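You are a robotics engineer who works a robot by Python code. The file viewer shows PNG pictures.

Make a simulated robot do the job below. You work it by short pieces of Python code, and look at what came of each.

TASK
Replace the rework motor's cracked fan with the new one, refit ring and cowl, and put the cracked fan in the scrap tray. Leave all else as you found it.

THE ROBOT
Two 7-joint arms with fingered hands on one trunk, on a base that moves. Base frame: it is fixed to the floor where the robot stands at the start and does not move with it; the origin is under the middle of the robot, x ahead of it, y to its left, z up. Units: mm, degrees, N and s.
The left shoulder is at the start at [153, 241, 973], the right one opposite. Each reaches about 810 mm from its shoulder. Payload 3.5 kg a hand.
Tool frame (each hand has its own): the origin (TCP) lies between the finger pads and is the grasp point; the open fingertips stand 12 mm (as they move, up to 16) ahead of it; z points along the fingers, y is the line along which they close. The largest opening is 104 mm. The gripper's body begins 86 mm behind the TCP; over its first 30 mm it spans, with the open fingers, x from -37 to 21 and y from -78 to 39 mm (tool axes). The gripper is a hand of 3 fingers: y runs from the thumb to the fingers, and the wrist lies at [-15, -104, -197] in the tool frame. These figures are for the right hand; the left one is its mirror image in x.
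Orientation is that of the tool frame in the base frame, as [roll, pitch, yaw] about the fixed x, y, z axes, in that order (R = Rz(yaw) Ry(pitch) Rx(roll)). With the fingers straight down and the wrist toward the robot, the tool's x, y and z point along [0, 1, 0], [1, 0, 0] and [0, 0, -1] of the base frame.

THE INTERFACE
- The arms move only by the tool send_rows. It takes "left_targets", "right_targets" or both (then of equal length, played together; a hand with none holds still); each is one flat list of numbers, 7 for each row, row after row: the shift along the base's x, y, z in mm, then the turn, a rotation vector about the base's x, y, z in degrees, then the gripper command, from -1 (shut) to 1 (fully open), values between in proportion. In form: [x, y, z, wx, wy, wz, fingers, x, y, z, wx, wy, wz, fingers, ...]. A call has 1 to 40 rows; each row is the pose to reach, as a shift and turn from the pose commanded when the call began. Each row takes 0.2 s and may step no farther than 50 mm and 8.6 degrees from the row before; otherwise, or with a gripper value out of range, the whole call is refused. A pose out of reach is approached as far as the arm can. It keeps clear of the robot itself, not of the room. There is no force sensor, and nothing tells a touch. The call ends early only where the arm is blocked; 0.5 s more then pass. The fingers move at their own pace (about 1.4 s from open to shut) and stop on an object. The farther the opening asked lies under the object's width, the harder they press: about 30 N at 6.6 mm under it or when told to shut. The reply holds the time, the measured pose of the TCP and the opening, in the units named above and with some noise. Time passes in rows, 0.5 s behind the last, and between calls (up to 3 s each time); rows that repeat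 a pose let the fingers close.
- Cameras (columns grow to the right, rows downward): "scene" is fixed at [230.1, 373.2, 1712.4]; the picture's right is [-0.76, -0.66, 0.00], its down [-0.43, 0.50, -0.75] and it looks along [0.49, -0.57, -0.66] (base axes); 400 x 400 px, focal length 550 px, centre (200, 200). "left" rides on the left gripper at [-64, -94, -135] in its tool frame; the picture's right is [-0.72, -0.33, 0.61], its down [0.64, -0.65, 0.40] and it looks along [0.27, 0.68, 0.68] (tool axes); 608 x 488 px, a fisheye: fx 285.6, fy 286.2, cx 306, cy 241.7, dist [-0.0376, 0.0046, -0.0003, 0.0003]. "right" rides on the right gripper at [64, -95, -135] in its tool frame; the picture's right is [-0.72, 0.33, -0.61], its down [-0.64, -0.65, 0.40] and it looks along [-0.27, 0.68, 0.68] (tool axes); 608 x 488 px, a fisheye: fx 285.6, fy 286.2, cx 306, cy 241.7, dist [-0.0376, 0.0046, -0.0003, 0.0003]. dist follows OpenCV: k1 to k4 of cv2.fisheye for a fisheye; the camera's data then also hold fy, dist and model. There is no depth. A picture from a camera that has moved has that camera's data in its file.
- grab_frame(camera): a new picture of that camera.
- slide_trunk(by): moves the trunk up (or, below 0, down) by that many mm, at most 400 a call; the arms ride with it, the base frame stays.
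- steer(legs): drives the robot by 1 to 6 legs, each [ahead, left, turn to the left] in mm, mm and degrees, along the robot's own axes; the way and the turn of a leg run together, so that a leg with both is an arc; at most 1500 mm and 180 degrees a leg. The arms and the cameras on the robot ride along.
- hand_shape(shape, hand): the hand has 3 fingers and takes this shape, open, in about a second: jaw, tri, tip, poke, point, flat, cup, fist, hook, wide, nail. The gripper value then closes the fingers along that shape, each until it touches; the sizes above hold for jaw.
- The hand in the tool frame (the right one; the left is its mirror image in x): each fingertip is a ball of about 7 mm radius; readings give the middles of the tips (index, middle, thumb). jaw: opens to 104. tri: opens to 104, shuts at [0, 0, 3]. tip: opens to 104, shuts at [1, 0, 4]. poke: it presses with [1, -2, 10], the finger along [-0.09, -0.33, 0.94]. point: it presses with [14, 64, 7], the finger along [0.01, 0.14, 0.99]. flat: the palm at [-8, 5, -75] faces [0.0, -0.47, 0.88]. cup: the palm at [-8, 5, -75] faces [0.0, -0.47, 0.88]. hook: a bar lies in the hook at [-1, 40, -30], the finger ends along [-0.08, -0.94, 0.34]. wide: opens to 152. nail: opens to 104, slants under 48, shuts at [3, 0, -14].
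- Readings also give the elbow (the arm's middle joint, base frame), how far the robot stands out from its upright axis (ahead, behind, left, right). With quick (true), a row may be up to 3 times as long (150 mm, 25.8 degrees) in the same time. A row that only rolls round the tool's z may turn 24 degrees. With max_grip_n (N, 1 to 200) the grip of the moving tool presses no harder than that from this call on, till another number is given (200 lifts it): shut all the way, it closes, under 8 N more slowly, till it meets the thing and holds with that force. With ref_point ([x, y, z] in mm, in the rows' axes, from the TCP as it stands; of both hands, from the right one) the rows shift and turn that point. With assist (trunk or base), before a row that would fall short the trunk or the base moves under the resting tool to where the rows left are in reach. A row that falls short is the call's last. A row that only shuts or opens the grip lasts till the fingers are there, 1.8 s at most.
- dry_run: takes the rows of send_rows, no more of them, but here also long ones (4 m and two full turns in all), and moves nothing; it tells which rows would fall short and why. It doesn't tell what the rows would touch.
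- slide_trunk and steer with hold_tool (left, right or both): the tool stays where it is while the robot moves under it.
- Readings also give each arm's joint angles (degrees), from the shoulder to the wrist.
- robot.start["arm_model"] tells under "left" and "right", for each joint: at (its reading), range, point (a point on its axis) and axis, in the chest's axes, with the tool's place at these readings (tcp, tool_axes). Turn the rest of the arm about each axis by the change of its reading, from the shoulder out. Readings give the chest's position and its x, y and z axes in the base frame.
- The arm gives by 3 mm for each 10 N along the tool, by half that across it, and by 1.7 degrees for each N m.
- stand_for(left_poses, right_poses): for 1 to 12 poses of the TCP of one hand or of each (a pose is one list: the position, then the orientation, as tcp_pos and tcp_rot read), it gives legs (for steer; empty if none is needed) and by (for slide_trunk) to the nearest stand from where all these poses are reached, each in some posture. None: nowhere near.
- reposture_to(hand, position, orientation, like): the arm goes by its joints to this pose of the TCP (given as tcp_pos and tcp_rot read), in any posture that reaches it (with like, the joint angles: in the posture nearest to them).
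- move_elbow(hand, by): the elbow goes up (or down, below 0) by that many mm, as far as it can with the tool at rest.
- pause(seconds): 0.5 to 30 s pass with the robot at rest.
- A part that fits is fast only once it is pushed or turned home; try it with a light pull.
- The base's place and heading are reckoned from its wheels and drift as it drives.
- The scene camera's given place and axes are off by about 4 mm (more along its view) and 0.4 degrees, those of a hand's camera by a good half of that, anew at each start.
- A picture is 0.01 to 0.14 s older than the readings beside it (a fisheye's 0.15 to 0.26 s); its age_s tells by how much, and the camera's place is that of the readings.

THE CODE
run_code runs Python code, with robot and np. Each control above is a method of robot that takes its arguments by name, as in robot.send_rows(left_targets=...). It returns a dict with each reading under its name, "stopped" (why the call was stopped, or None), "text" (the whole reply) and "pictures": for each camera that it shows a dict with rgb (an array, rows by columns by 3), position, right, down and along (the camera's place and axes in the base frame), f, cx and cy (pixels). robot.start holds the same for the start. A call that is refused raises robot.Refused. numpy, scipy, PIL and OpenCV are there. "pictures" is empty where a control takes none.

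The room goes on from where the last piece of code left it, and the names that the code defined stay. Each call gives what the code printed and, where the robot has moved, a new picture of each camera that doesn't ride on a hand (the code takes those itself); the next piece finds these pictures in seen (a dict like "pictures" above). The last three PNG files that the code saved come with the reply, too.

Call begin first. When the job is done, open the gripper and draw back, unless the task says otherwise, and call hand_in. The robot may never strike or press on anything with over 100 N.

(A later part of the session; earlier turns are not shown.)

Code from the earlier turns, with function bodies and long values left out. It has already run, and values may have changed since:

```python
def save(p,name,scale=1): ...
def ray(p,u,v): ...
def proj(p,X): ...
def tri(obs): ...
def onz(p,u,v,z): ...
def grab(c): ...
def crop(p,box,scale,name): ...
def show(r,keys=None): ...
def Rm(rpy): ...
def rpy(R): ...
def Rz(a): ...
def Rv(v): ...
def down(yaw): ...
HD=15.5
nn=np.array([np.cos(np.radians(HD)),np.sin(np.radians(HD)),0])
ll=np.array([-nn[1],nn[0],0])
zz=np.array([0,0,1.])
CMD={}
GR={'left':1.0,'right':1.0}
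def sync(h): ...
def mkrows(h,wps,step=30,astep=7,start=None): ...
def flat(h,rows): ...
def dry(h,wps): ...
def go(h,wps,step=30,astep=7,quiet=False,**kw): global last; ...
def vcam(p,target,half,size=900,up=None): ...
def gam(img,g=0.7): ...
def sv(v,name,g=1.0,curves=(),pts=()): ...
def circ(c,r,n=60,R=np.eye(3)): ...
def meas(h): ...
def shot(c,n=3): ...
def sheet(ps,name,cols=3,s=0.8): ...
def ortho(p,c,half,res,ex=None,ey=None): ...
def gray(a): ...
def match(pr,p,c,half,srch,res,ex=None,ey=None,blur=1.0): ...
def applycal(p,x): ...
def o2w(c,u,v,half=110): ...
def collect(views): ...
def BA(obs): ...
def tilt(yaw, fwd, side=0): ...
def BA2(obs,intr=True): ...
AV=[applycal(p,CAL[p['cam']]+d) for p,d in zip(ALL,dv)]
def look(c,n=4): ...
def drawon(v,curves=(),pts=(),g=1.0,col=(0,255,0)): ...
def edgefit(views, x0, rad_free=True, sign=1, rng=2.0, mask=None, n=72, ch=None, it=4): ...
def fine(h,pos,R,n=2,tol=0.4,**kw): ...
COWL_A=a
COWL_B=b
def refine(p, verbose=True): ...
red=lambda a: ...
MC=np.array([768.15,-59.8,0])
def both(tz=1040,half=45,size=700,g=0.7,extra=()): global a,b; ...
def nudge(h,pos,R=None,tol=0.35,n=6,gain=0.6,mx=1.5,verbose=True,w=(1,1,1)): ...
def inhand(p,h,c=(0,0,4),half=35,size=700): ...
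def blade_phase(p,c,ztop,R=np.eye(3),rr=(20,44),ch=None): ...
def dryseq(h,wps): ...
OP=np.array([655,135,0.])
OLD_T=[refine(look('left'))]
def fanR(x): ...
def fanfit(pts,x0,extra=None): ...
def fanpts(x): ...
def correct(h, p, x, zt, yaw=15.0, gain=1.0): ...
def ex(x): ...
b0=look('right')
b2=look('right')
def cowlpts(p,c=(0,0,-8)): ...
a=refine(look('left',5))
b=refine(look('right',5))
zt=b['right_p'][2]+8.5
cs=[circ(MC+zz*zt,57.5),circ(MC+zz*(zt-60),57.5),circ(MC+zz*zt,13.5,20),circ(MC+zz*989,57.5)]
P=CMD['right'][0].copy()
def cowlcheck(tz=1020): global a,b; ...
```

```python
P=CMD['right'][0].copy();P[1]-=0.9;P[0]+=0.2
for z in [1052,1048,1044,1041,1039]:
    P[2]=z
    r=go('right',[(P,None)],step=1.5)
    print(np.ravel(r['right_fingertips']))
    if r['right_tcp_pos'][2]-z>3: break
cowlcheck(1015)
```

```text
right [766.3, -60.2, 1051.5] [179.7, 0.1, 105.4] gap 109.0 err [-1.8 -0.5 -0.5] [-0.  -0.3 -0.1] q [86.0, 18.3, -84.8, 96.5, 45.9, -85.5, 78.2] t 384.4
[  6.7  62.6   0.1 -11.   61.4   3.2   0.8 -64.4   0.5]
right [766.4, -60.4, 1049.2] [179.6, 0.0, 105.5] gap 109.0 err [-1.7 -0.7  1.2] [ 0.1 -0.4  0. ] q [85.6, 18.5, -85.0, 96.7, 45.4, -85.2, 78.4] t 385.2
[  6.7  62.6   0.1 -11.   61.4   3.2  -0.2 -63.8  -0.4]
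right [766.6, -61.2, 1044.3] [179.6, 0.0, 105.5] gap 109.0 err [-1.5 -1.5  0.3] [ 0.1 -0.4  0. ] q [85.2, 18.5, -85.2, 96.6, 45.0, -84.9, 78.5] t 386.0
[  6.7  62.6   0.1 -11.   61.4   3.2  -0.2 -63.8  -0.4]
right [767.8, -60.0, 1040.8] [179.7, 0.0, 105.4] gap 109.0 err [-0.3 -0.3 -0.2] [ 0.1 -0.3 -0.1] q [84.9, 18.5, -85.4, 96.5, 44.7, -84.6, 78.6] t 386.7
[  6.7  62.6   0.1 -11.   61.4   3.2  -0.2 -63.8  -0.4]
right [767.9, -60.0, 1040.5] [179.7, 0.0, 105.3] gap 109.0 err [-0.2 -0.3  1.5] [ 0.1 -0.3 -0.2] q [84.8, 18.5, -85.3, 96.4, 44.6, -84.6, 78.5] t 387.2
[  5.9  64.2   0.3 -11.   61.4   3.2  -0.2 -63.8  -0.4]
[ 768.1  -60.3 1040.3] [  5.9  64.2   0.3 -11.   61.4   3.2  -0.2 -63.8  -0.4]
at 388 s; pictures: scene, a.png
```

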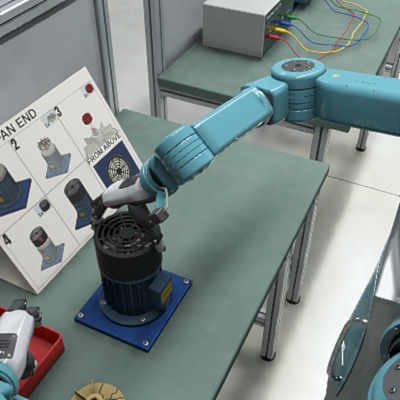

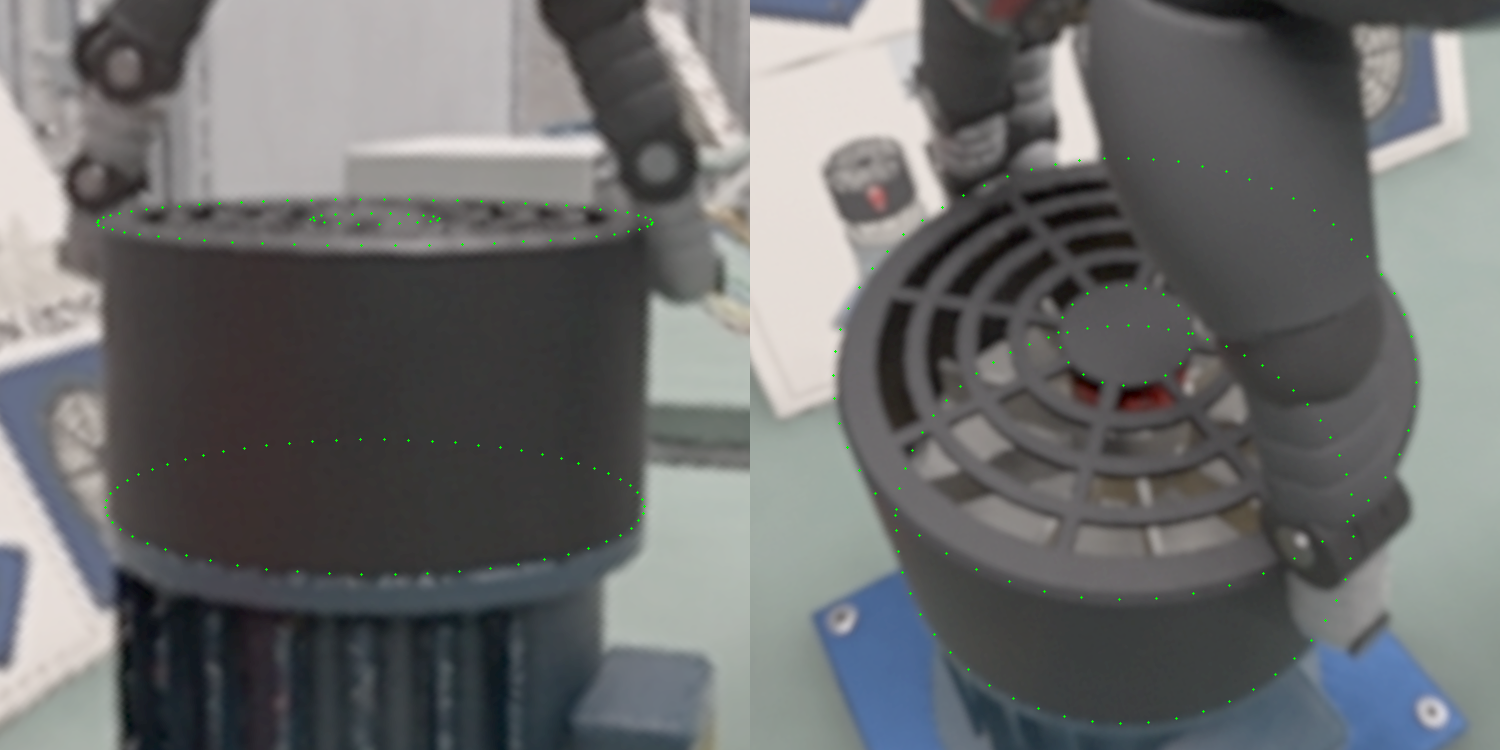

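```python
P[2]=1037
go('right',[(P,None)],step=1.5)
P[2]=1040
go('right',[(P,None)],step=1.5)
go('right',[(None,None,0.65)])
go('right',[(None,None,1.0)])
P[2]=1085
go('right',[(P,None)],step=8)
r=robot.hand_shape(shape='jaw',hand='right');GR['right']=1.0
go('right',[(None,None,-0.95)],max_grip_n=20)
go('right',[(None,None,-0.95)]*3)
sync('right')
G6=MC+ll*1.8+zz*1066
go('right',[(G6,down(HD))],step=4)
a=refine(look('left',4),False);b=refine(look('right',4),False);print(b['right_p'],b['right_tips'].ravel())
PRE=a
sheet([gam(vcam(a,MC+zz*1030,80,750)['rgb'],0.6),gam(vcam(b,MC+zz*1050,50,750)['rgb'],0.6)],'a.png',2,1)
```

```text
right [768.5, -60.8, 1040.1] [-180.0, 0.1, 105.3] gap 109.0 err [ 0.4 -1.1  3.1] [-0.1 -0.  -0.2] q [84.8, 18.5, -85.2, 96.2, 44.8, -84.6, 78.4] t 388.7
right [768.6, -60.7, 1040.3] [-179.9, 0.1, 105.3] gap 109.0 err [ 0.5 -1.   0.3] [-0.1  0.1 -0.2] q [84.8, 18.4, -85.2, 96.1, 44.9, -84.7, 78.4] t 389.3
right [767.1, -60.8, 1039.9] [-180.0, 0.2, 105.4] gap 126.5 err [-1.  -1.1 -0.1] [-0.2 -0.1 -0.1] q [85.2, 18.3, -86.3, 96.1, 45.0, -84.0, 79.0] t 390.8
right [767.4, -61.0, 1040.0] [-180.0, 0.2, 105.4] gap 151.9 err [-0.7 -1.3  0. ] [-0.2 -0.1 -0.1] q [85.2, 18.3, -86.3, 96.1, 45.1, -84.1, 79.0] t 391.7
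right [765.3, -61.8, 1085.5] [-180.0, 0.2, 105.4] gap 151.9 err [-2.8 -2.1  0.5] [-0.2 -0.1 -0.1] q [89.0, 18.3, -82.5, 96.8, 49.4, -88.2, 76.7] t 393.3
right [765.4, -61.7, 1085.5] [-180.0, 0.2, 105.4] gap 29.4 err [-2.7 -2.   0.5] [-0.2 -0.1 -0.1] q [89.0, 18.3, -82.5, 96.8, 49.4, -88.2, 76.8] t 399.6
right [765.4, -61.7, 1085.5] [-180.0, 0.2, 105.4] gap 26.1 err [-2.7 -2.   0.5] [-0.2 -0.1 -0.1] q [89.0, 18.3, -82.5, 96.8, 49.4, -88.2, 76.8] t 400.7
right [767.6, -57.7, 1065.7] [-180.0, 0.2, 105.4] gap 13.1 err [-0.1  0.4 -0.3] [-0.2 -0.1 -0.1] q [87.0, 17.7, -83.6, 95.5, 47.2, -86.4, 77.0] t 402.7
[ 767.6  -57.9 1065.8] [  5.7  10.    3.6 -11.3   9.6   2.6  -0.2  -8.7   2.6]
at 404 s; pictures: scene, a.png
```

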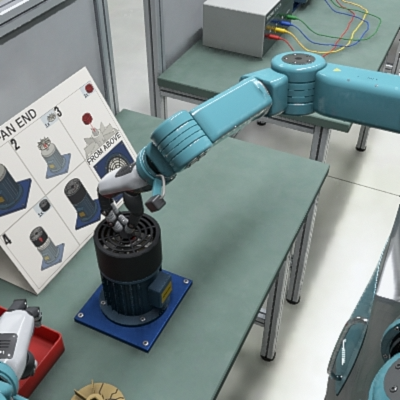

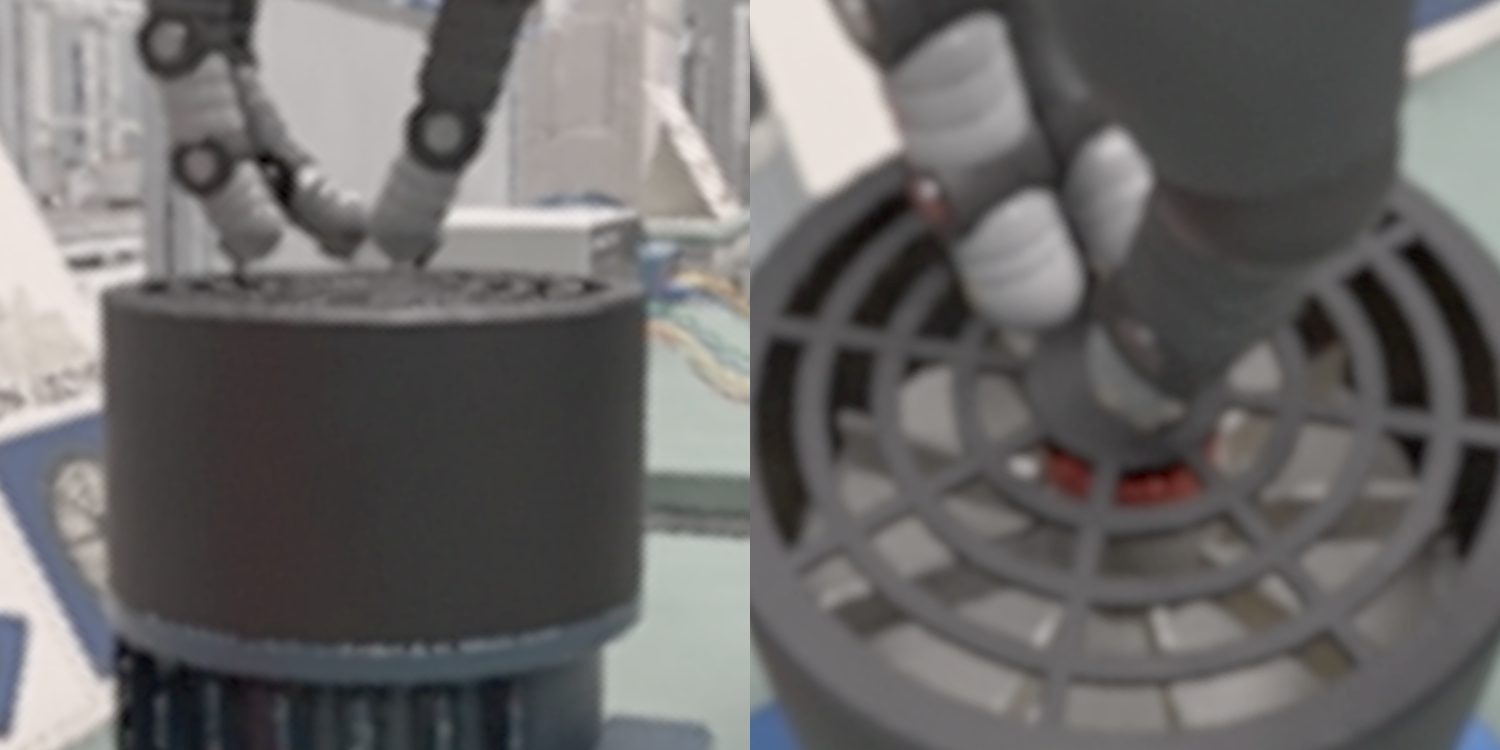

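```python
r=robot.pause(seconds=2);print(r['right_finger_gap'],r['right_fingertips'])
P=CMD['right'][0].copy()
for z in [1062,1059,1056,1053,1050,1048]:
    P[2]=z
    r=go('right',[(P,None)],step=1)
    print(np.ravel(r['right_fingertips']))
    if r['stopped'] or r['right_tcp_pos'][2]-z>11.5: break
a1=refine(look('left',3),False)
P[2]=1085
go('right',[(P,None)],step=4)
a=refine(look('left',4),False)
cs=[circ(MC+zz*1049,57.5),circ(MC+zz*989,57.5)]
sheet([drawon(vcam(p,MC+zz*1025,75,700),cs,g=0.6) for p in (PRE,a1,a,refine(COWL_A,False))],'a.png',2,1)
```

```text
3.5 [[7.1, 8.5, 4.0], [-11.3, 9.6, 2.6], [-0.2, -9.9, 3.4]]
right [768.5, -57.7, 1063.3] [-180.0, 0.2, 105.4] gap 3.5 err [0.8 0.4 1.3] [-0.2 -0.1 -0.1] q [86.6, 17.7, -83.8, 95.4, 46.8, -86.1, 77.2] t 406.8
[  7.1   8.5   4.  -11.3   9.6   2.6  -0.2  -9.9   3.4]
right [768.1, -57.6, 1063.2] [-180.0, 0.2, 105.4] gap 2.6 err [0.4 0.5 4.2] [-0.2 -0.1 -0.1] q [86.5, 17.7, -83.8, 95.5, 46.7, -86.1, 77.2] t 407.5
[  7.1   8.5   4.  -11.3   9.6   2.6  -0.9  -8.6   3.1]
right [766.5, -56.9, 1062.4] [179.7, -0.3, 105.4] gap 1.7 err [-1.2  1.2  6.4] [ 0.4 -0.2 -0.1] q [86.3, 17.8, -83.7, 95.7, 46.5, -85.9, 77.4] t 408.6
[  7.1   8.5   4.  -11.3   9.6   2.6  -1.3  -7.9   2.9]
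right [769.1, -56.1, 1062.5] [179.7, -0.3, 105.4] gap 3.7 err [1.4 2.  9.5] [ 0.4 -0.2 -0.1] q [87.5, 17.9, -84.7, 95.4, 47.5, -85.1, 77.8] t 409.6
[  7.1   8.5   4.  -11.3   9.6   2.6  -1.1 -10.    2.8]
right [769.4, -56.3, 1062.2] [179.7, -0.3, 105.4] gap 5.5 err [ 1.7  1.8 12.2] [ 0.4 -0.2 -0.1] q [87.4, 17.9, -84.7, 95.3, 47.4, -85.0, 77.7] t 410.7
[  7.1   8.5   4.  -11.3   9.6   2.6   0.2 -10.4   3.7]
right [769.1, -57.2, 1085.6] [179.8, -0.1, 105.5] gap 3.8 err [1.4 0.9 0.6] [ 0.1 -0.2 -0. ] q [89.4, 17.8, -82.8, 95.8, 49.6, -87.6, 76.6] t 413.5
at 414 s; pictures: scene, a.png
```

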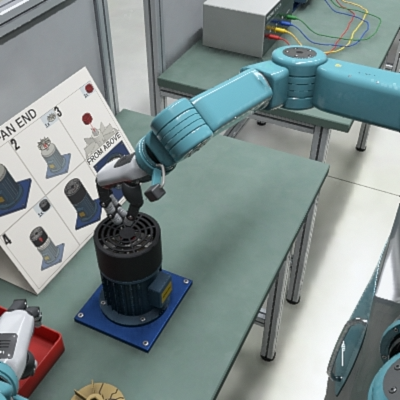

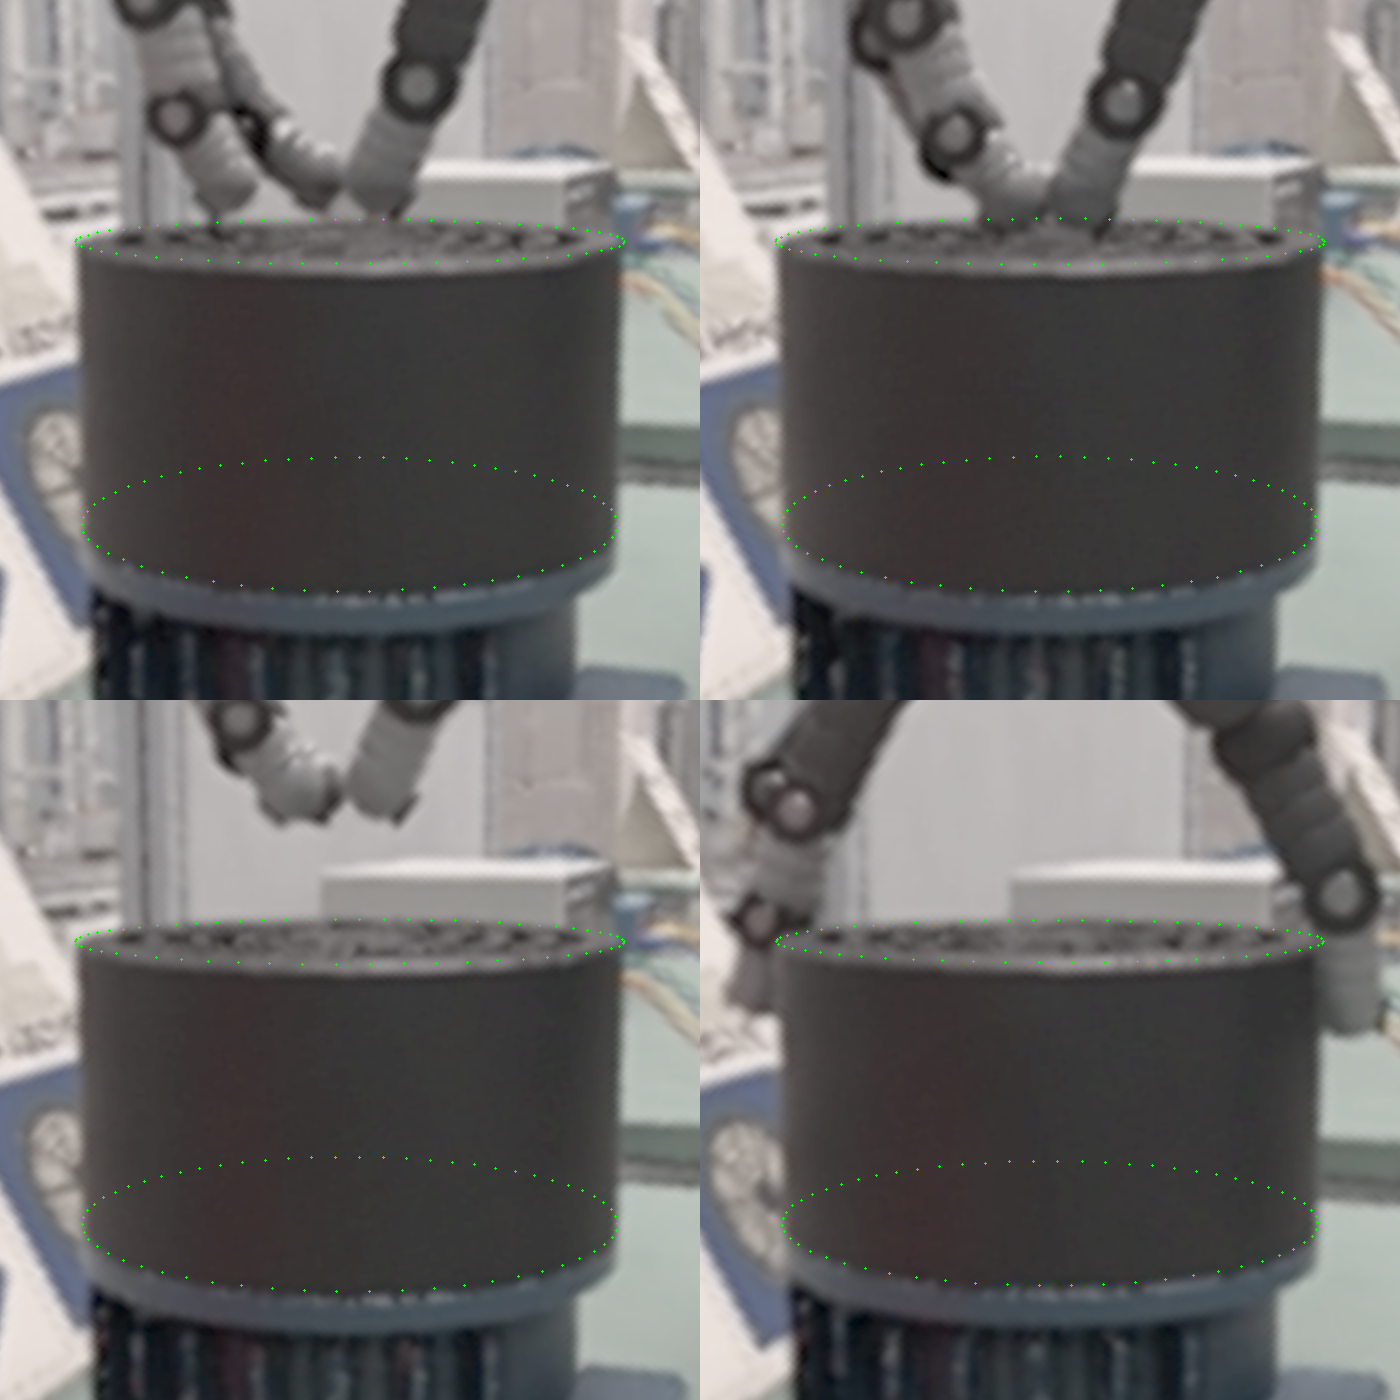

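```python
go('right',[(None,None,1.0)])
r=robot.hand_shape(shape='wide',hand='right');GR['right']=1.0
go('right',[(None,None,1.0)]*2)
sync('right')
G7=MC-1.0*nn+1.0*ll+zz*1037
go('right',[(G7,down(HD))],step=6)
go('right',[(None,None,0.6)],max_grip_n=3)
go('right',[(None,None,0.3)]*6)
r=robot.pause(seconds=2);print(r['right_finger_gap'],r['right_fingertips'])
ims=[drawon(vcam(refine(look('left',3),False),MC+zz*1025,75,600),cs,g=0.6)]
for dz in [3,3]:
    go('right',[(CMD['right'][0]+zz*dz,None)],step=1)
    a=refine(look('left',3),False);print(a['right_p'],a['right_tips'].ravel());ims.append(drawon(vcam(a,MC+zz*1025,75,600),cs,g=0.6))
sheet(ims,'b.png',3,0.85)
```

```text
right [769.2, -57.2, 1085.5] [179.8, 0.0, 105.5] gap 102.9 err [1.5 0.9 0.5] [ 0.1 -0.2  0. ] q [89.4, 17.8, -82.8, 95.8, 49.6, -87.6, 76.6] t 415.7
right [769.2, -57.2, 1085.4] [179.8, 0.0, 105.5] gap 151.6 err [1.5 0.9 0.4] [ 0.1 -0.2  0. ] q [89.4, 17.8, -82.8, 95.8, 49.6, -87.6, 76.6] t 417.2
right [766.1, -59.8, 1038.5] [179.8, -0.1, 105.5] gap 151.6 err [-0.8 -0.7  1.5] [ 0.1 -0.2 -0. ] q [85.2, 18.3, -86.5, 96.0, 45.0, -83.7, 79.3] t 420.0
right [765.9, -59.7, 1038.5] [179.8, 0.0, 105.5] gap 122.6 err [-1.  -0.6  1.5] [ 0.1 -0.2  0. ] q [85.2, 18.2, -86.5, 96.0, 45.0, -83.7, 79.3] t 421.7
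right [766.3, -59.6, 1038.6] [179.7, -0.1, 105.4] gap 118.7 err [-0.6 -0.5  1.6] [ 0.2 -0.3 -0.1] q [85.2, 18.2, -86.5, 96.0, 44.9, -83.7, 79.3] t 423.2
119.5 [[5.6, 65.7, -1.1], [-11.1, 65.7, -0.4], [-0.4, -65.0, -1.8]]
right [767.4, -58.4, 1038.5] [179.9, 0.0, 105.5] gap 116.7 err [ 0.5  0.7 -1.5] [ 0.  -0.1  0. ] q [85.4, 18.1, -86.4, 95.8, 45.3, -84.0, 79.1] t 426.7
[ 767.4  -58.4 1038.7] [  6.2  63.9  -0.6 -11.3  65.    0.9  -0.4 -65.   -1.8]
right [766.2, -58.3, 1042.6] [179.8, 0.0, 105.5] gap 114.0 err [-0.7  0.8 -0.4] [ 0.1 -0.2  0. ] q [85.6, 18.2, -86.2, 96.1, 45.4, -84.2, 79.1] t 428.1
[ 766.1  -58.4 1042.7] [  6.1  65.1   0.6 -11.   64.    0.6   0.2 -64.   -0.8]
at 429 s; pictures: scene, b.png
```

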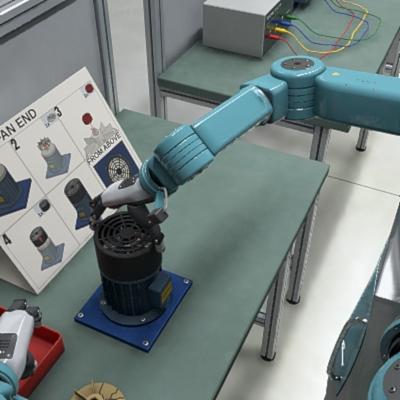

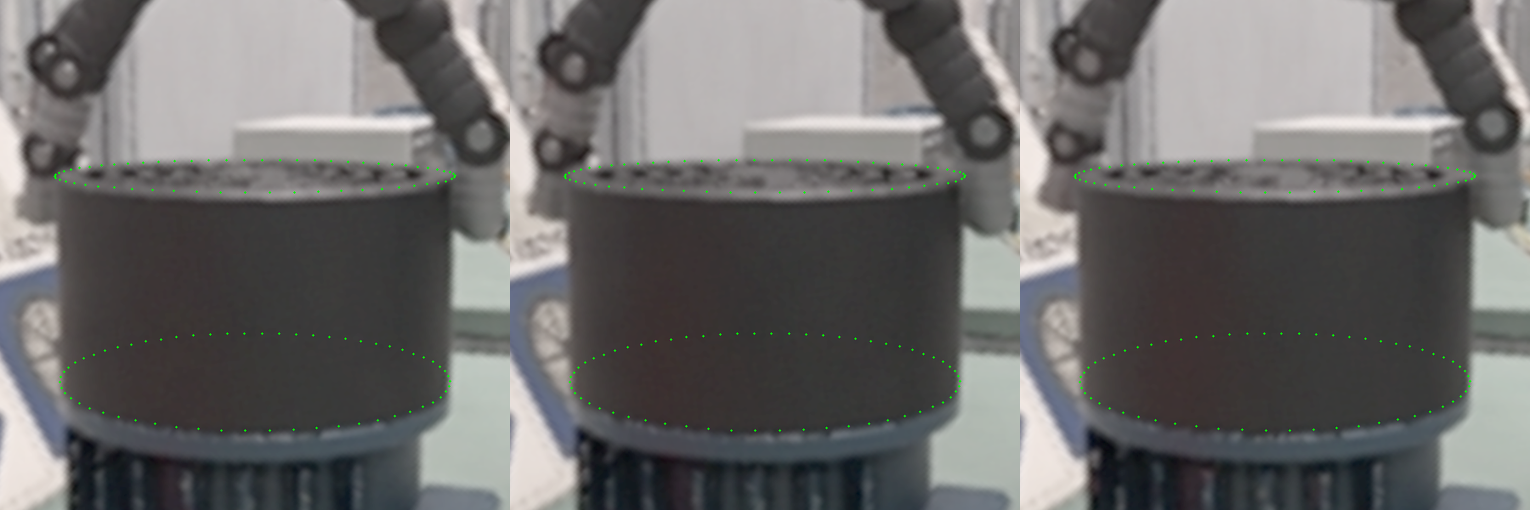

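```python
go('right',[(None,None,0.3)]*4,max_grip_n=4)
r=robot.pause(seconds=2);print(r['right_finger_gap'],r['right_fingertips'])
ims=[drawon(vcam(refine(look('left',3),False),MC+zz*1025,75,600),cs,g=0.6)]
for dz in [2,2.5]:
    go('right',[(CMD['right'][0]+zz*dz,None)],step=1)
    a=refine(look('left',3),False);print(a['right_p'],a['right_tips'].ravel());ims.append(drawon(vcam(a,MC+zz*1025,75,600),cs,g=0.6))
sheet(ims,'b.png',3,0.85)
```

```text
right [766.3, -58.3, 1042.9] [179.9, 0.0, 105.4] gap 114.0 err [-0.6  0.8 -0.1] [ 0.  -0.1 -0.1] q [85.6, 18.1, -86.1, 96.0, 45.5, -84.3, 79.1] t 429.5
114.0 [[6.1, 65.1, 0.6], [-11.0, 64.0, 0.6], [0.2, -64.0, -0.8]]
right [766.0, -58.7, 1044.0] [179.8, 0.0, 105.4] gap 116.4 err [-0.9  0.4 -1. ] [ 0.1 -0.2 -0.1] q [85.7, 18.1, -86.0, 96.0, 45.5, -84.4, 79.1] t 432.8
[ 766.1  -58.7 1044.5] [  5.8  64.5   1.2 -11.   64.    0.6   0.2 -64.   -0.8]
right [766.5, -59.2, 1046.9] [179.8, 0.0, 105.4] gap 114.6 err [-0.4 -0.1 -0.6] [ 0.1 -0.2 -0.1] q [86.0, 18.2, -85.8, 96.1, 45.8, -84.6, 78.8] t 434.4
[ 766.5  -59.1 1047. ] [  5.8  64.5   1.2 -10.8  63.3   2.6  -0.5 -62.6  -1.4]
at 435 s; pictures: scene, b.png
```

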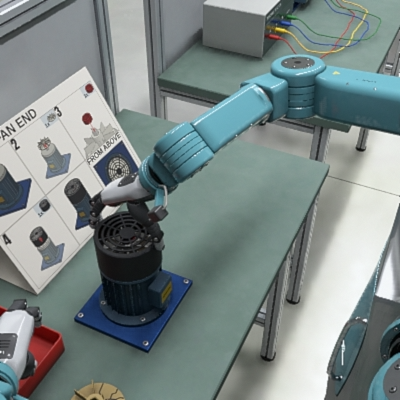

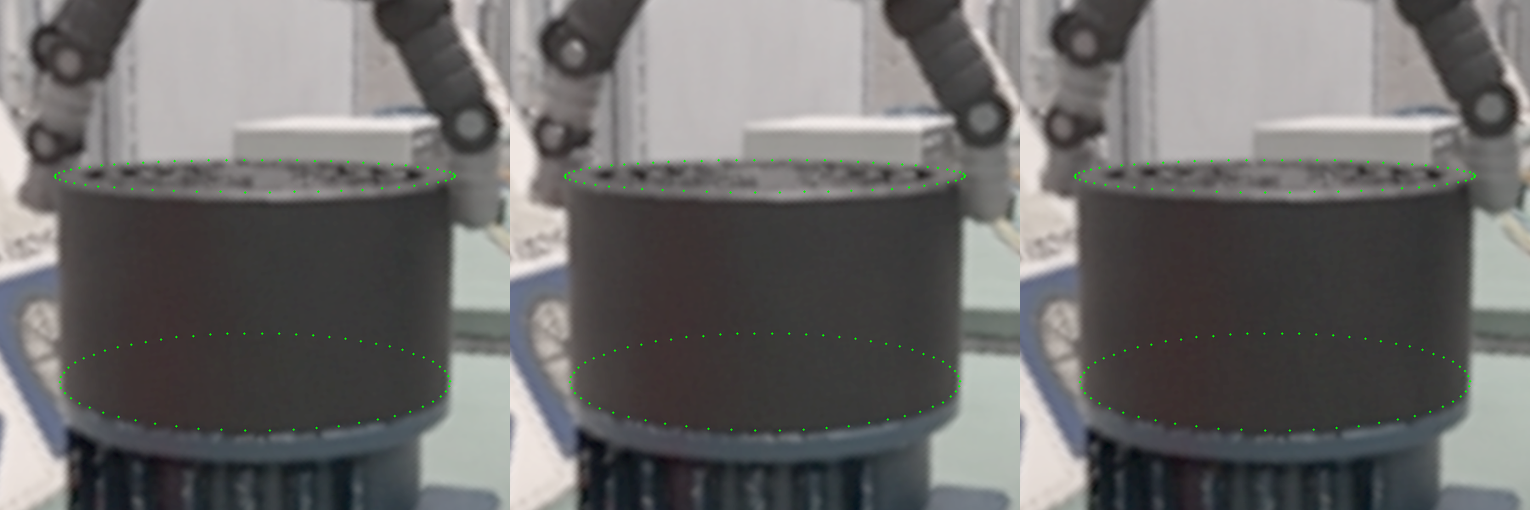

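```python
go('right',[(None,None,1.0)],max_grip_n=200)
go('right',[(CMD['right'][0]+zz*70,None)],step=12)
go('right',[([740,-330,1130],down(HD))],step=30)
go('left',[([680,170,1020],down(0))],step=25)
t1=refine(look('left',4))
go('left',[(OP+zz*960,down(0))],step=25)
t2=refine(look('left',4))
xo=edgefit([t1,t2,OLD_T[0]],[658,135,863.2,48],rad_free=False,sign=1,rng=4,ch=lambda a:a[...,0]-a[...,2]);print(xo)
OC=np.array([xo[0][0],xo[0][1],0]);print([blade_phase(p,OC,876.5) for p in (t1,t2)])
TC=np.array([850,210,0.])
sheet([ortho(p,TC+zz*900,150,0.5) for p in (AV[5],AV[7],AV[20],AV[24])],'a.png',2,1)
sheet([drawon(vcam(p,OC+zz*875,70,700),[circ(OC+zz*863.2,48),circ(OC+zz*888.5,14)]) for p in (t1,t2)],'b.png',2,1)
```

```text
right [766.2, -59.1, 1047.6] [179.8, 0.0, 105.5] gap 152.1 err [-0.7  0.   0.1] [ 0.1 -0.2  0. ] q [86.0, 18.2, -85.7, 96.2, 45.9, -84.6, 78.8] t 436.4
right [766.9, -59.7, 1116.8] [179.8, 0.0, 105.5] gap 152.1 err [-0.  -0.6 -0.7] [ 0.1 -0.2  0. ] q [91.9, 17.8, -80.0, 96.1, 52.3, -90.5, 75.1] t 438.0
right [739.6, -330.5, 1130.5] [179.9, 0.0, 105.6] gap 152.1 err [-0.4 -0.5  0.5] [ 0.  -0.1  0.1] q [88.3, 71.9, -72.2, 131.7, 64.7, -81.3, 59.9] t 440.5
left [681.9, 170.4, 1018.8] [179.6, -0.3, 90.0] gap 46.3 err [ 1.9  0.4 -1.2] [ 0.3 -0.4 -0. ] q [75.7, 55.2, -78.8, 111.6, 52.5, -62.2, 46.2] t 442.5
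refine 14 [-0.14  1.05 -0.25 -0.02 -0.06 -0.03] 0.058501267417312874
left [655.0, 133.9, 960.5] [180.0, -0.1, 90.0] gap 46.3 err [ 0.  -1.1  0.5] [ 0.1 -0.   0. ] q [69.6, 53.4, -83.7, 116.5, 40.1, -61.1, 57.0] t 444.0
refine 11 [ 1.03 -0.22 -1.4   0.07  0.04 -0.01] 0.04689767324633465
(array([656.99, 136.7 , 861.57,  48.  ]), 210, np.float64(0.21016597567894024))
[(np.float64(5.5), np.float32(12.984301)), (np.float64(6.0), np.float32(13.153382))]
at 444 s; pictures: scene, a.png, b.png
```

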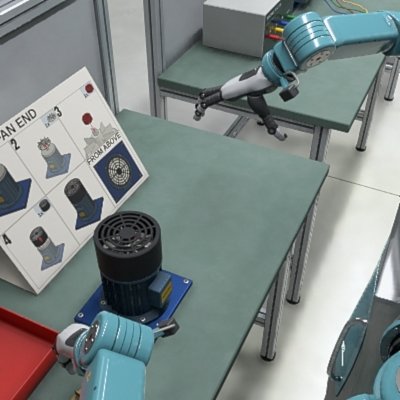

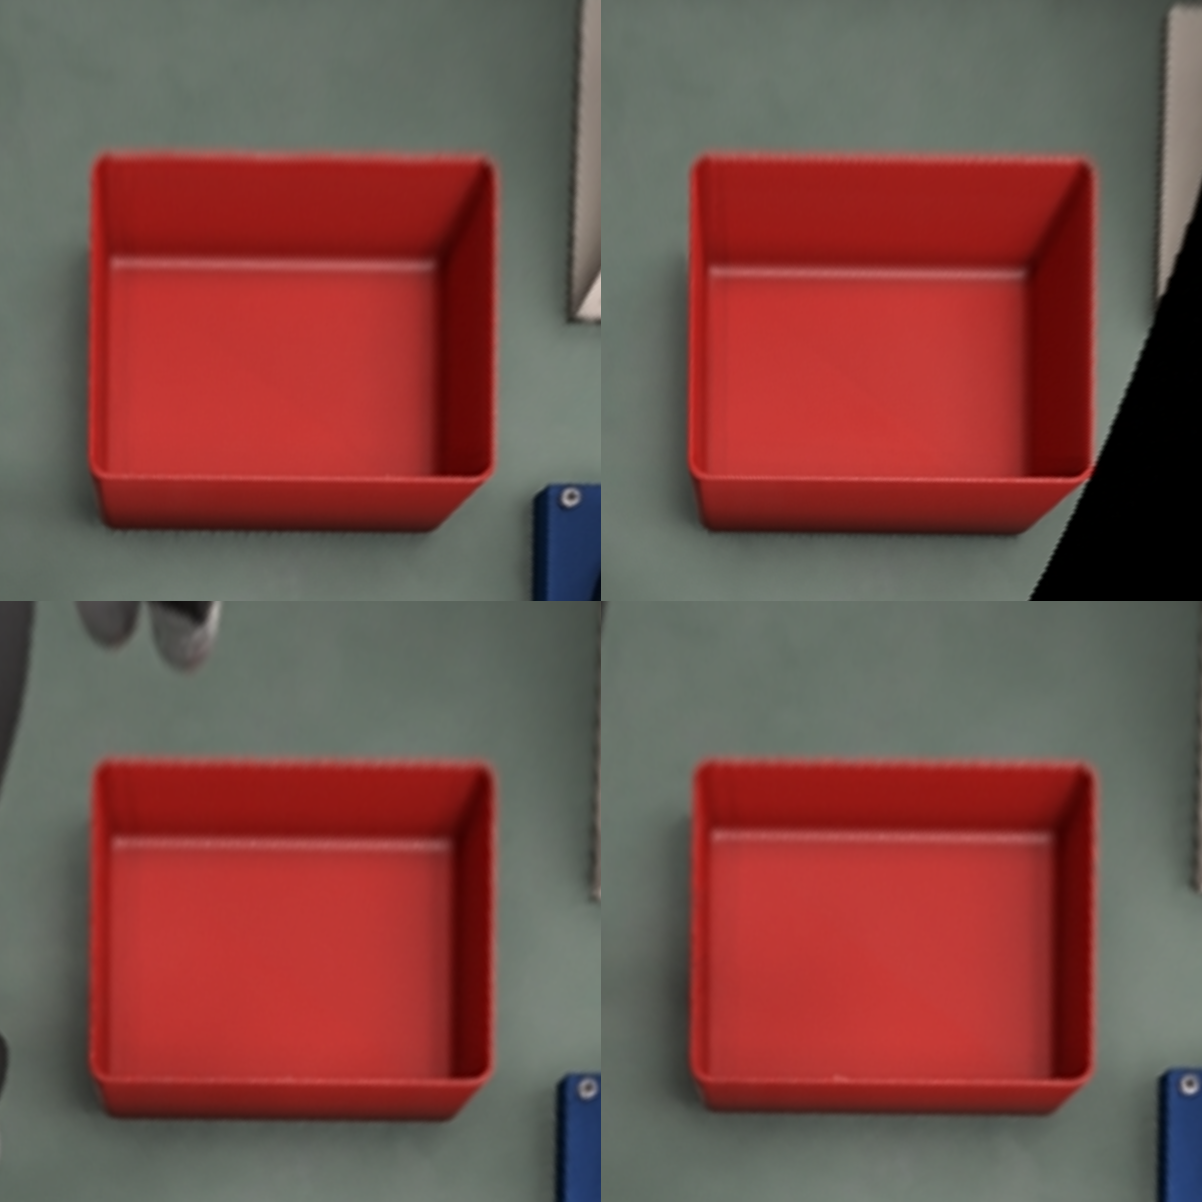

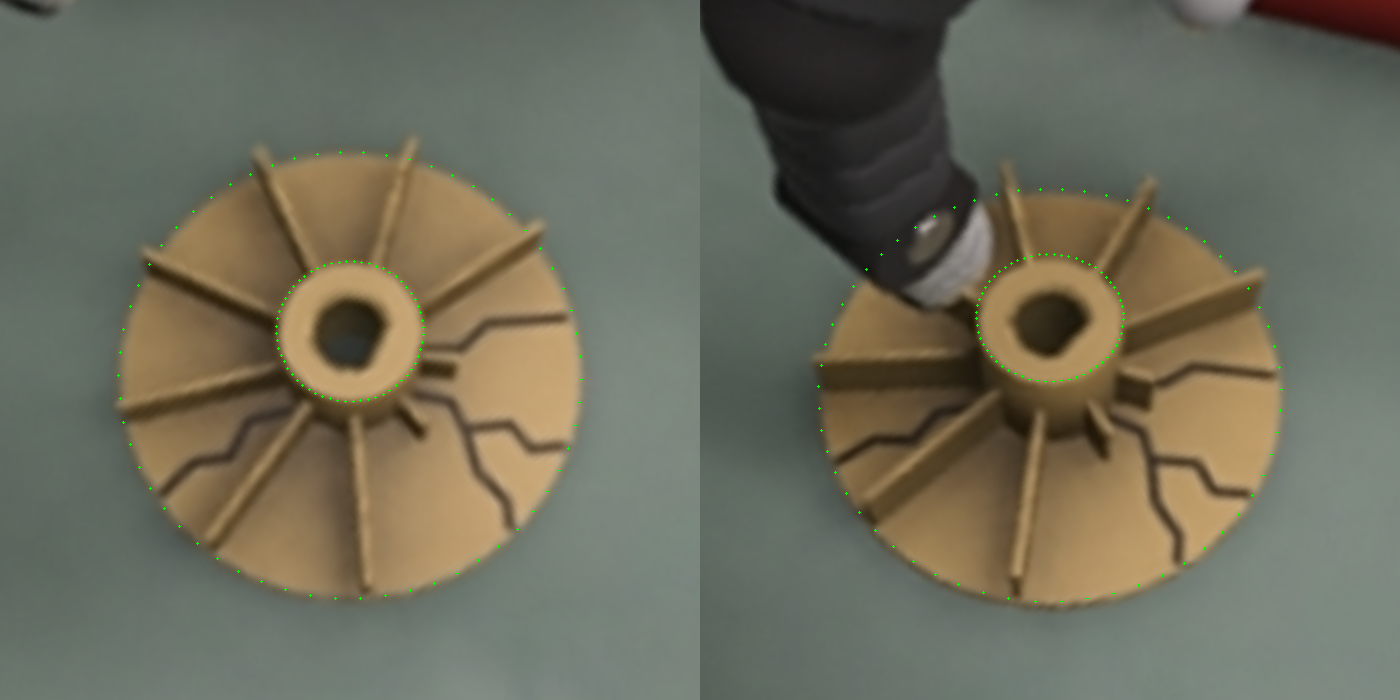

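```python
TC=TC+3.5*ll-9*nn
RK=down(5.7);G8=OC-RK@np.array([1.5,0,0])+zz*886.5
go('left',[(G8+zz*25,RK)],step=12)
go('left',[(G8,RK)],step=4)
go('left',[(None,None,-0.4)],max_grip_n=25)
go('left',[(None,None,-0.8)]*4)
go('left',[(CMD['left'][0]+zz*30,None)],step=5)
a=look('left');print(a['left_tips'].ravel(),a['left_p'])
sv(inhand(a,'left',(0,0,12),70),'a.png')
dryseq('left',[(G8+zz*90,RK),(TC-8*nn+zz*975,down(HD)),(TC-8*nn+zz*885,down(HD))])
```

```text
left [659.0, 135.4, 910.8] [-179.9, 0.1, 95.7] gap 46.3 err [ 1.9  0.2 -0.7] [-0.1  0.1 -0. ] q [63.1, 49.9, -84.2, 111.4, 31.2, -60.4, 64.2] t 445.8
left [658.2, 136.5, 885.7] [-179.9, 0.1, 95.7] gap 46.3 err [ 1.1  1.3 -0.8] [-0.1  0.1 -0. ] q [61.3, 48.8, -86.1, 108.5, 28.2, -57.5, 65.8] t 447.6
left [658.2, 136.3, 885.9] [-179.9, 0.1, 95.7] gap 29.8 err [ 1.1  1.1 -0.6] [-0.1  0.1 -0. ] q [61.3, 48.8, -86.1, 108.5, 28.2, -57.5, 65.8] t 448.7
left [657.8, 135.7, 885.9] [179.9, 0.0, 95.7] gap 20.5 err [ 0.7  0.5 -0.6] [ 0.  -0.1  0. ] q [61.3, 48.8, -86.1, 108.6, 28.0, -57.5, 65.8] t 450.1
left [657.5, 136.3, 915.8] [-179.9, 0.2, 95.7] gap 20.5 err [ 0.4  1.1 -0.7] [-0.2  0.1 -0. ] q [63.9, 50.3, -84.4, 112.1, 31.9, -60.9, 64.3] t 451.6
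[ -5.   16.6   4.   11.5  18.    4.   -0.9 -18.2   3.1] [657.6 136.2 915.7]
3 every row is in reach
left fingertips at the last pose, as now bent (base frame): [[851.0, 209.0, 881.0], [848.0, 225.0, 881.0], [816.0, 205.0, 882.0]]
at 452 s; pictures: scene, a.png
```

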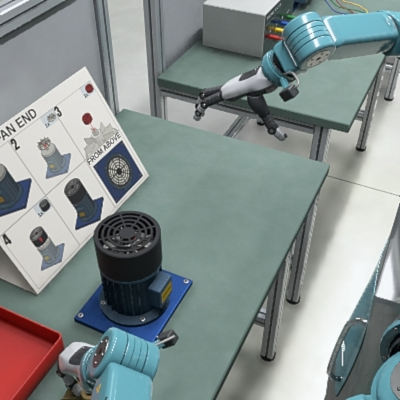

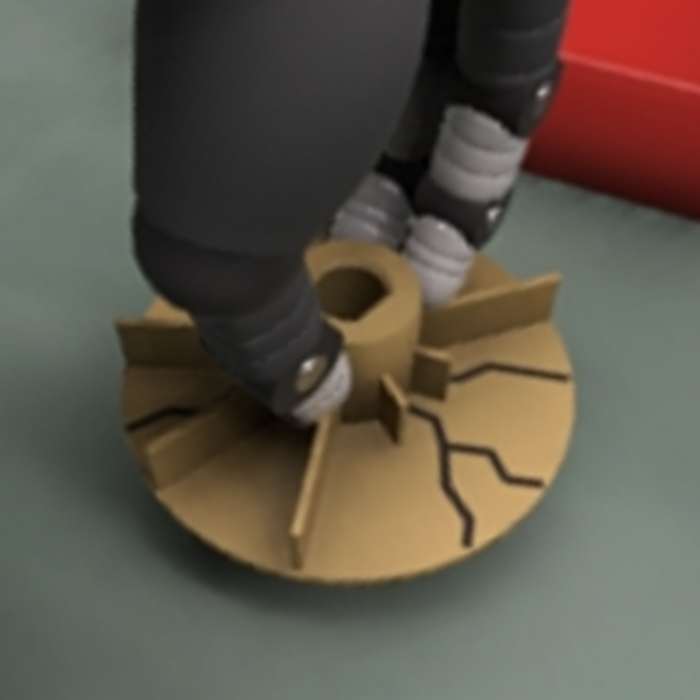

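```python
TP=TC-4*nn
go('left',[(G8+zz*85,RK),(TP+zz*970,down(HD))],step=18,astep=5)
a=refine(look('left'));sv(vcam(a,TC+zz*900,130,800),'b.png')
go('left',[(TP+zz*905,None)],step=10)
for z in [897,893,891,889,887,885]:
    r=go('left',[(TP+zz*z,None)],step=2)
    if r['left_tcp_pos'][2]-z>2.0: break
a=look('left');save(a,'left.png',2)
```

```text
left [837.5, 209.1, 968.4] [-179.9, 0.1, 105.7] gap 20.3 err [ 1.  -0.8 -1.6] [-0.1  0.1  0.2] q [76.9, 25.9, -78.2, 57.9, 52.3, -54.4, 39.2] t 455.7
refine 3 [ 0.17 -0.06 -0.62  0.03  0.04  0.01] 0.05123261143219793
left [837.3, 208.8, 904.5] [-179.9, 0.0, 105.7] gap 20.3 err [ 0.8 -1.1 -0.5] [-0.   0.1  0.2] q [72.4, 22.3, -81.1, 50.0, 51.2, -46.0, 39.3] t 458.0
left [837.2, 210.0, 897.0] [-179.9, 0.0, 105.7] gap 20.3 err [0.7 0.1 0. ] [-0.   0.1  0.2] q [71.7, 21.5, -81.0, 48.2, 51.1, -44.9, 38.7] t 459.1
left [835.7, 209.5, 893.0] [-179.9, 0.0, 105.7] gap 20.4 err [-0.8 -0.4  0. ] [-0.   0.1  0.2] q [71.4, 21.4, -81.0, 47.8, 51.0, -44.4, 38.6] t 459.9
left [835.6, 211.0, 891.4] [-179.9, 0.1, 105.7] gap 20.7 err [-0.9  1.1  0.4] [-0.1  0.1  0.2] q [71.2, 21.2, -81.0, 47.4, 51.0, -44.1, 38.5] t 460.4
left [835.9, 211.6, 891.2] [180.0, 0.1, 105.7] gap 21.2 err [-0.6  1.7  2.2] [-0.1 -0.   0.2] q [71.1, 21.1, -80.9, 47.1, 50.9, -43.8, 38.4] t 460.8
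at 461 s; pictures: scene, b.png, left.png
```

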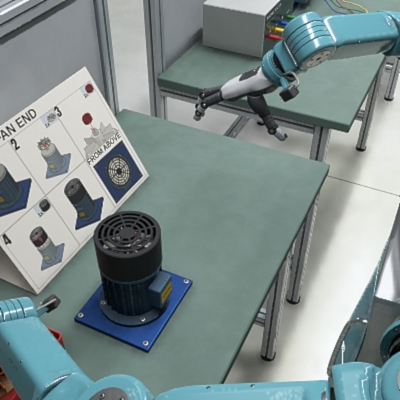

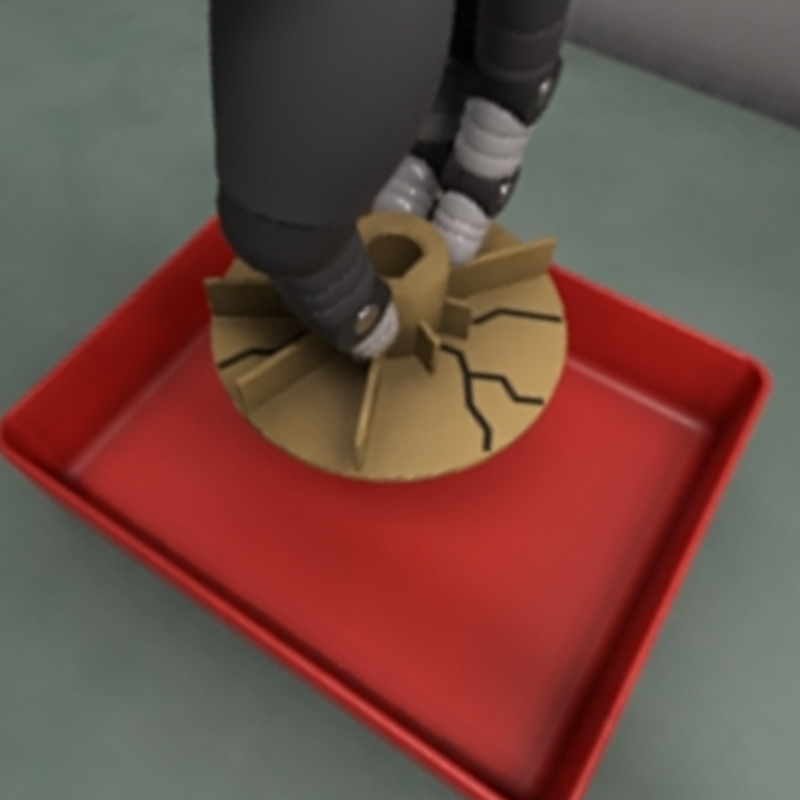

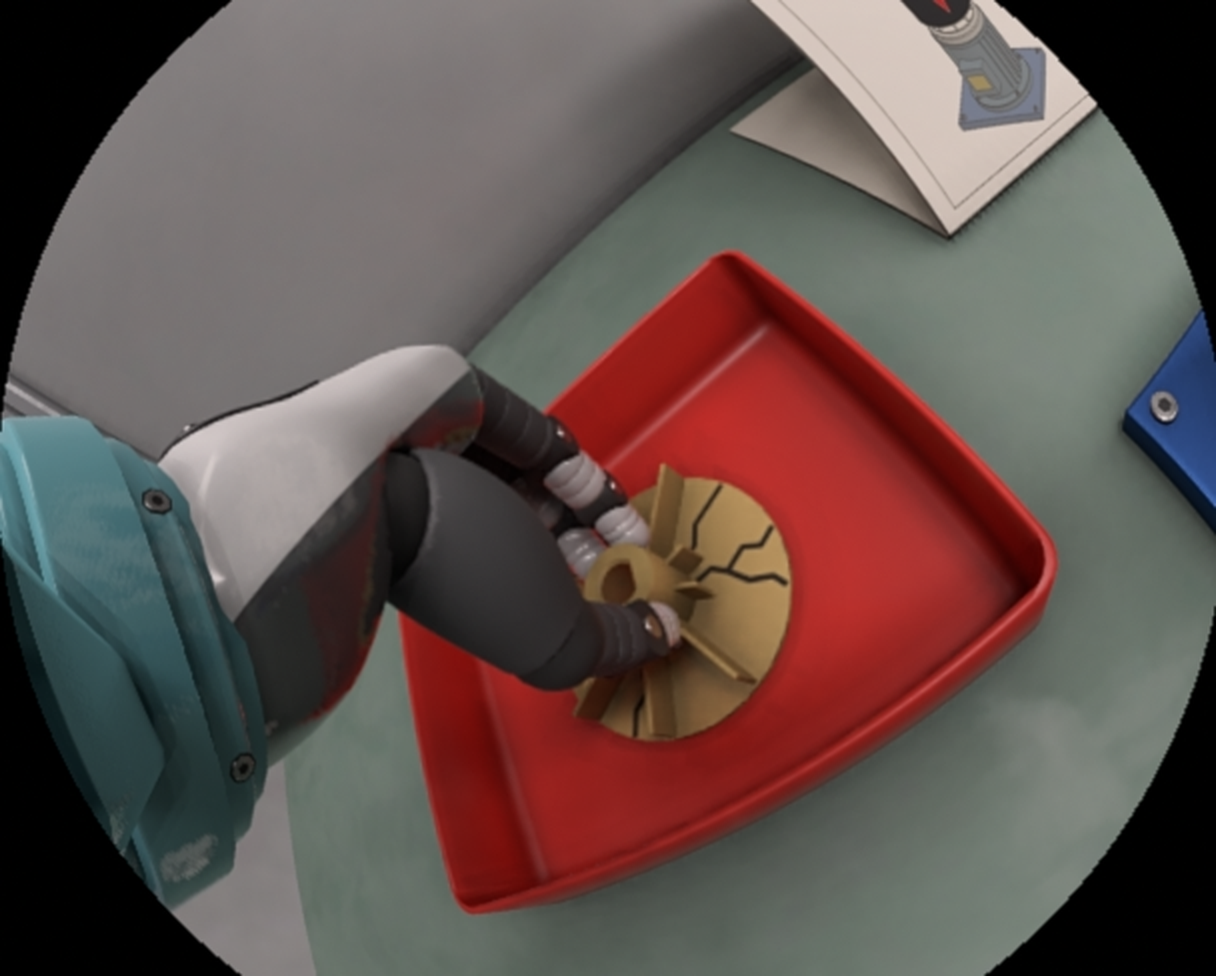

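```python
go('left',[(TP+zz*890.5,None)])
go('left',[(None,None,-0.45)])
go('left',[(None,None,-0.1)])
go('left',[(TP+zz*990,None)],step=12)
go('left',[(None,None,1.0)],max_grip_n=200)
go('left',[([780,160,1150],down(HD-10))],step=25)
go('left',[([820,10,1170],down(HD-10))],step=25)
f1=refine(look('left',5))
go('left',[([690,200,1160],down(HD-15))],step=25)
f2=refine(look('left',5))
go('left',[([620,230,1180],down(HD))],step=25)
r=robot.hand_shape(shape='jaw',hand='right');GR['right']=1.0;sync('right')
go('right',[([720,-370,1180],down(HD),1.0)],step=25)
r=robot.pause(seconds=2);show(r,['tcp_pos','gap'])
sheet([ortho(f1,MC+zz*1049,75,0.25),ortho(AV[0],MC+zz*1049,75,0.25),ortho(f2,TC+zz*900,150,0.5),ortho(AV[24],TC+zz*900,150,0.5)],'a.png',2,1)
save(f2,'left.png',2)
```

```text
left [836.0, 211.7, 891.5] [179.9, 0.0, 105.8] gap 20.2 err [-0.5  1.8  1. ] [ 0.  -0.1  0.3] q [71.1, 21.2, -80.9, 47.3, 50.8, -43.9, 38.6] t 461.9
left [835.8, 211.6, 890.9] [-179.9, 0.0, 105.7] gap 28.1 err [-0.7  1.7  0.4] [-0.   0.1  0.2] q [71.1, 21.0, -80.9, 47.1, 51.0, -44.0, 38.3] t 462.9
left [835.9, 211.5, 891.0] [-179.9, 0.0, 105.7] gap 45.6 err [-0.6  1.6  0.5] [-0.   0.1  0.2] q [71.1, 21.0, -80.9, 47.0, 51.0, -43.9, 38.3] t 463.8
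left [838.2, 209.8, 990.7] [180.0, 0.0, 105.7] gap 45.7 err [ 1.7 -0.1  0.7] [ 0.  -0.   0.2] q [79.6, 27.0, -79.1, 60.2, 53.9, -56.6, 39.7] t 465.9
left [838.1, 209.5, 990.3] [-179.9, 0.0, 105.7] gap 98.0 err [ 1.6 -0.4  0.3] [-0.   0.1  0.2] q [79.6, 27.0, -79.1, 60.1, 54.0, -56.6, 39.7] t 471.1
left [781.5, 159.2, 1152.2] [180.0, -0.2, 95.6] gap 98.0 err [ 1.5 -0.8  2.2] [0.2 0.  0.1] q [92.0, 35.7, -72.8, 85.2, 63.8, -76.4, 38.2] t 473.1
left [820.8, 8.8, 1169.4] [-179.8, -0.2, 95.6] gap 98.0 err [ 0.8 -1.2 -0.6] [0.2 0.2 0.1] q [97.5, 12.4, -76.8, 73.1, 60.6, -80.2, 49.6] t 475.0
refine 30 [ 0.21  0.09 -0.23  0.02 -0.   -0.1 ] 0.027179934159221375
left [690.1, 199.9, 1158.8] [179.7, 0.1, 90.6] gap 98.0 err [ 0.1 -0.1 -1.2] [-0.1 -0.3  0.1] q [89.3, 55.1, -68.6, 106.1, 70.8, -76.5, 34.9] t 477.9
refine 29 [ 0.18  0.45 -0.02 -0.05  0.02 -0.06] 0.04648667675728291
left [621.3, 230.8, 1177.8] [179.9, 0.2, 106.0] gap 98.0 err [ 1.3  0.8 -2.2] [-0.2 -0.2  0.5] q [93.6, 66.7, -69.3, 120.0, 70.5, -84.7, 51.8] t 479.6
right [720.0, -369.8, 1178.7] [180.0, 0.1, 105.5] gap 101.0 err [ 0.   0.2 -1.3] [-0.1 -0.   0. ] q [94.1, 79.4, -66.7, 132.9, 75.9, -84.7, 53.0] t 482.1
stopped None
left_tcp_pos [619.9, 231.2, 1178.2]
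left_finger_gap 98.0
right_tcp_pos [719.9, -370.0, 1178.3]
right_finger_gap 101.0
at 484 s; pictures: scene, a.png, left.png
```

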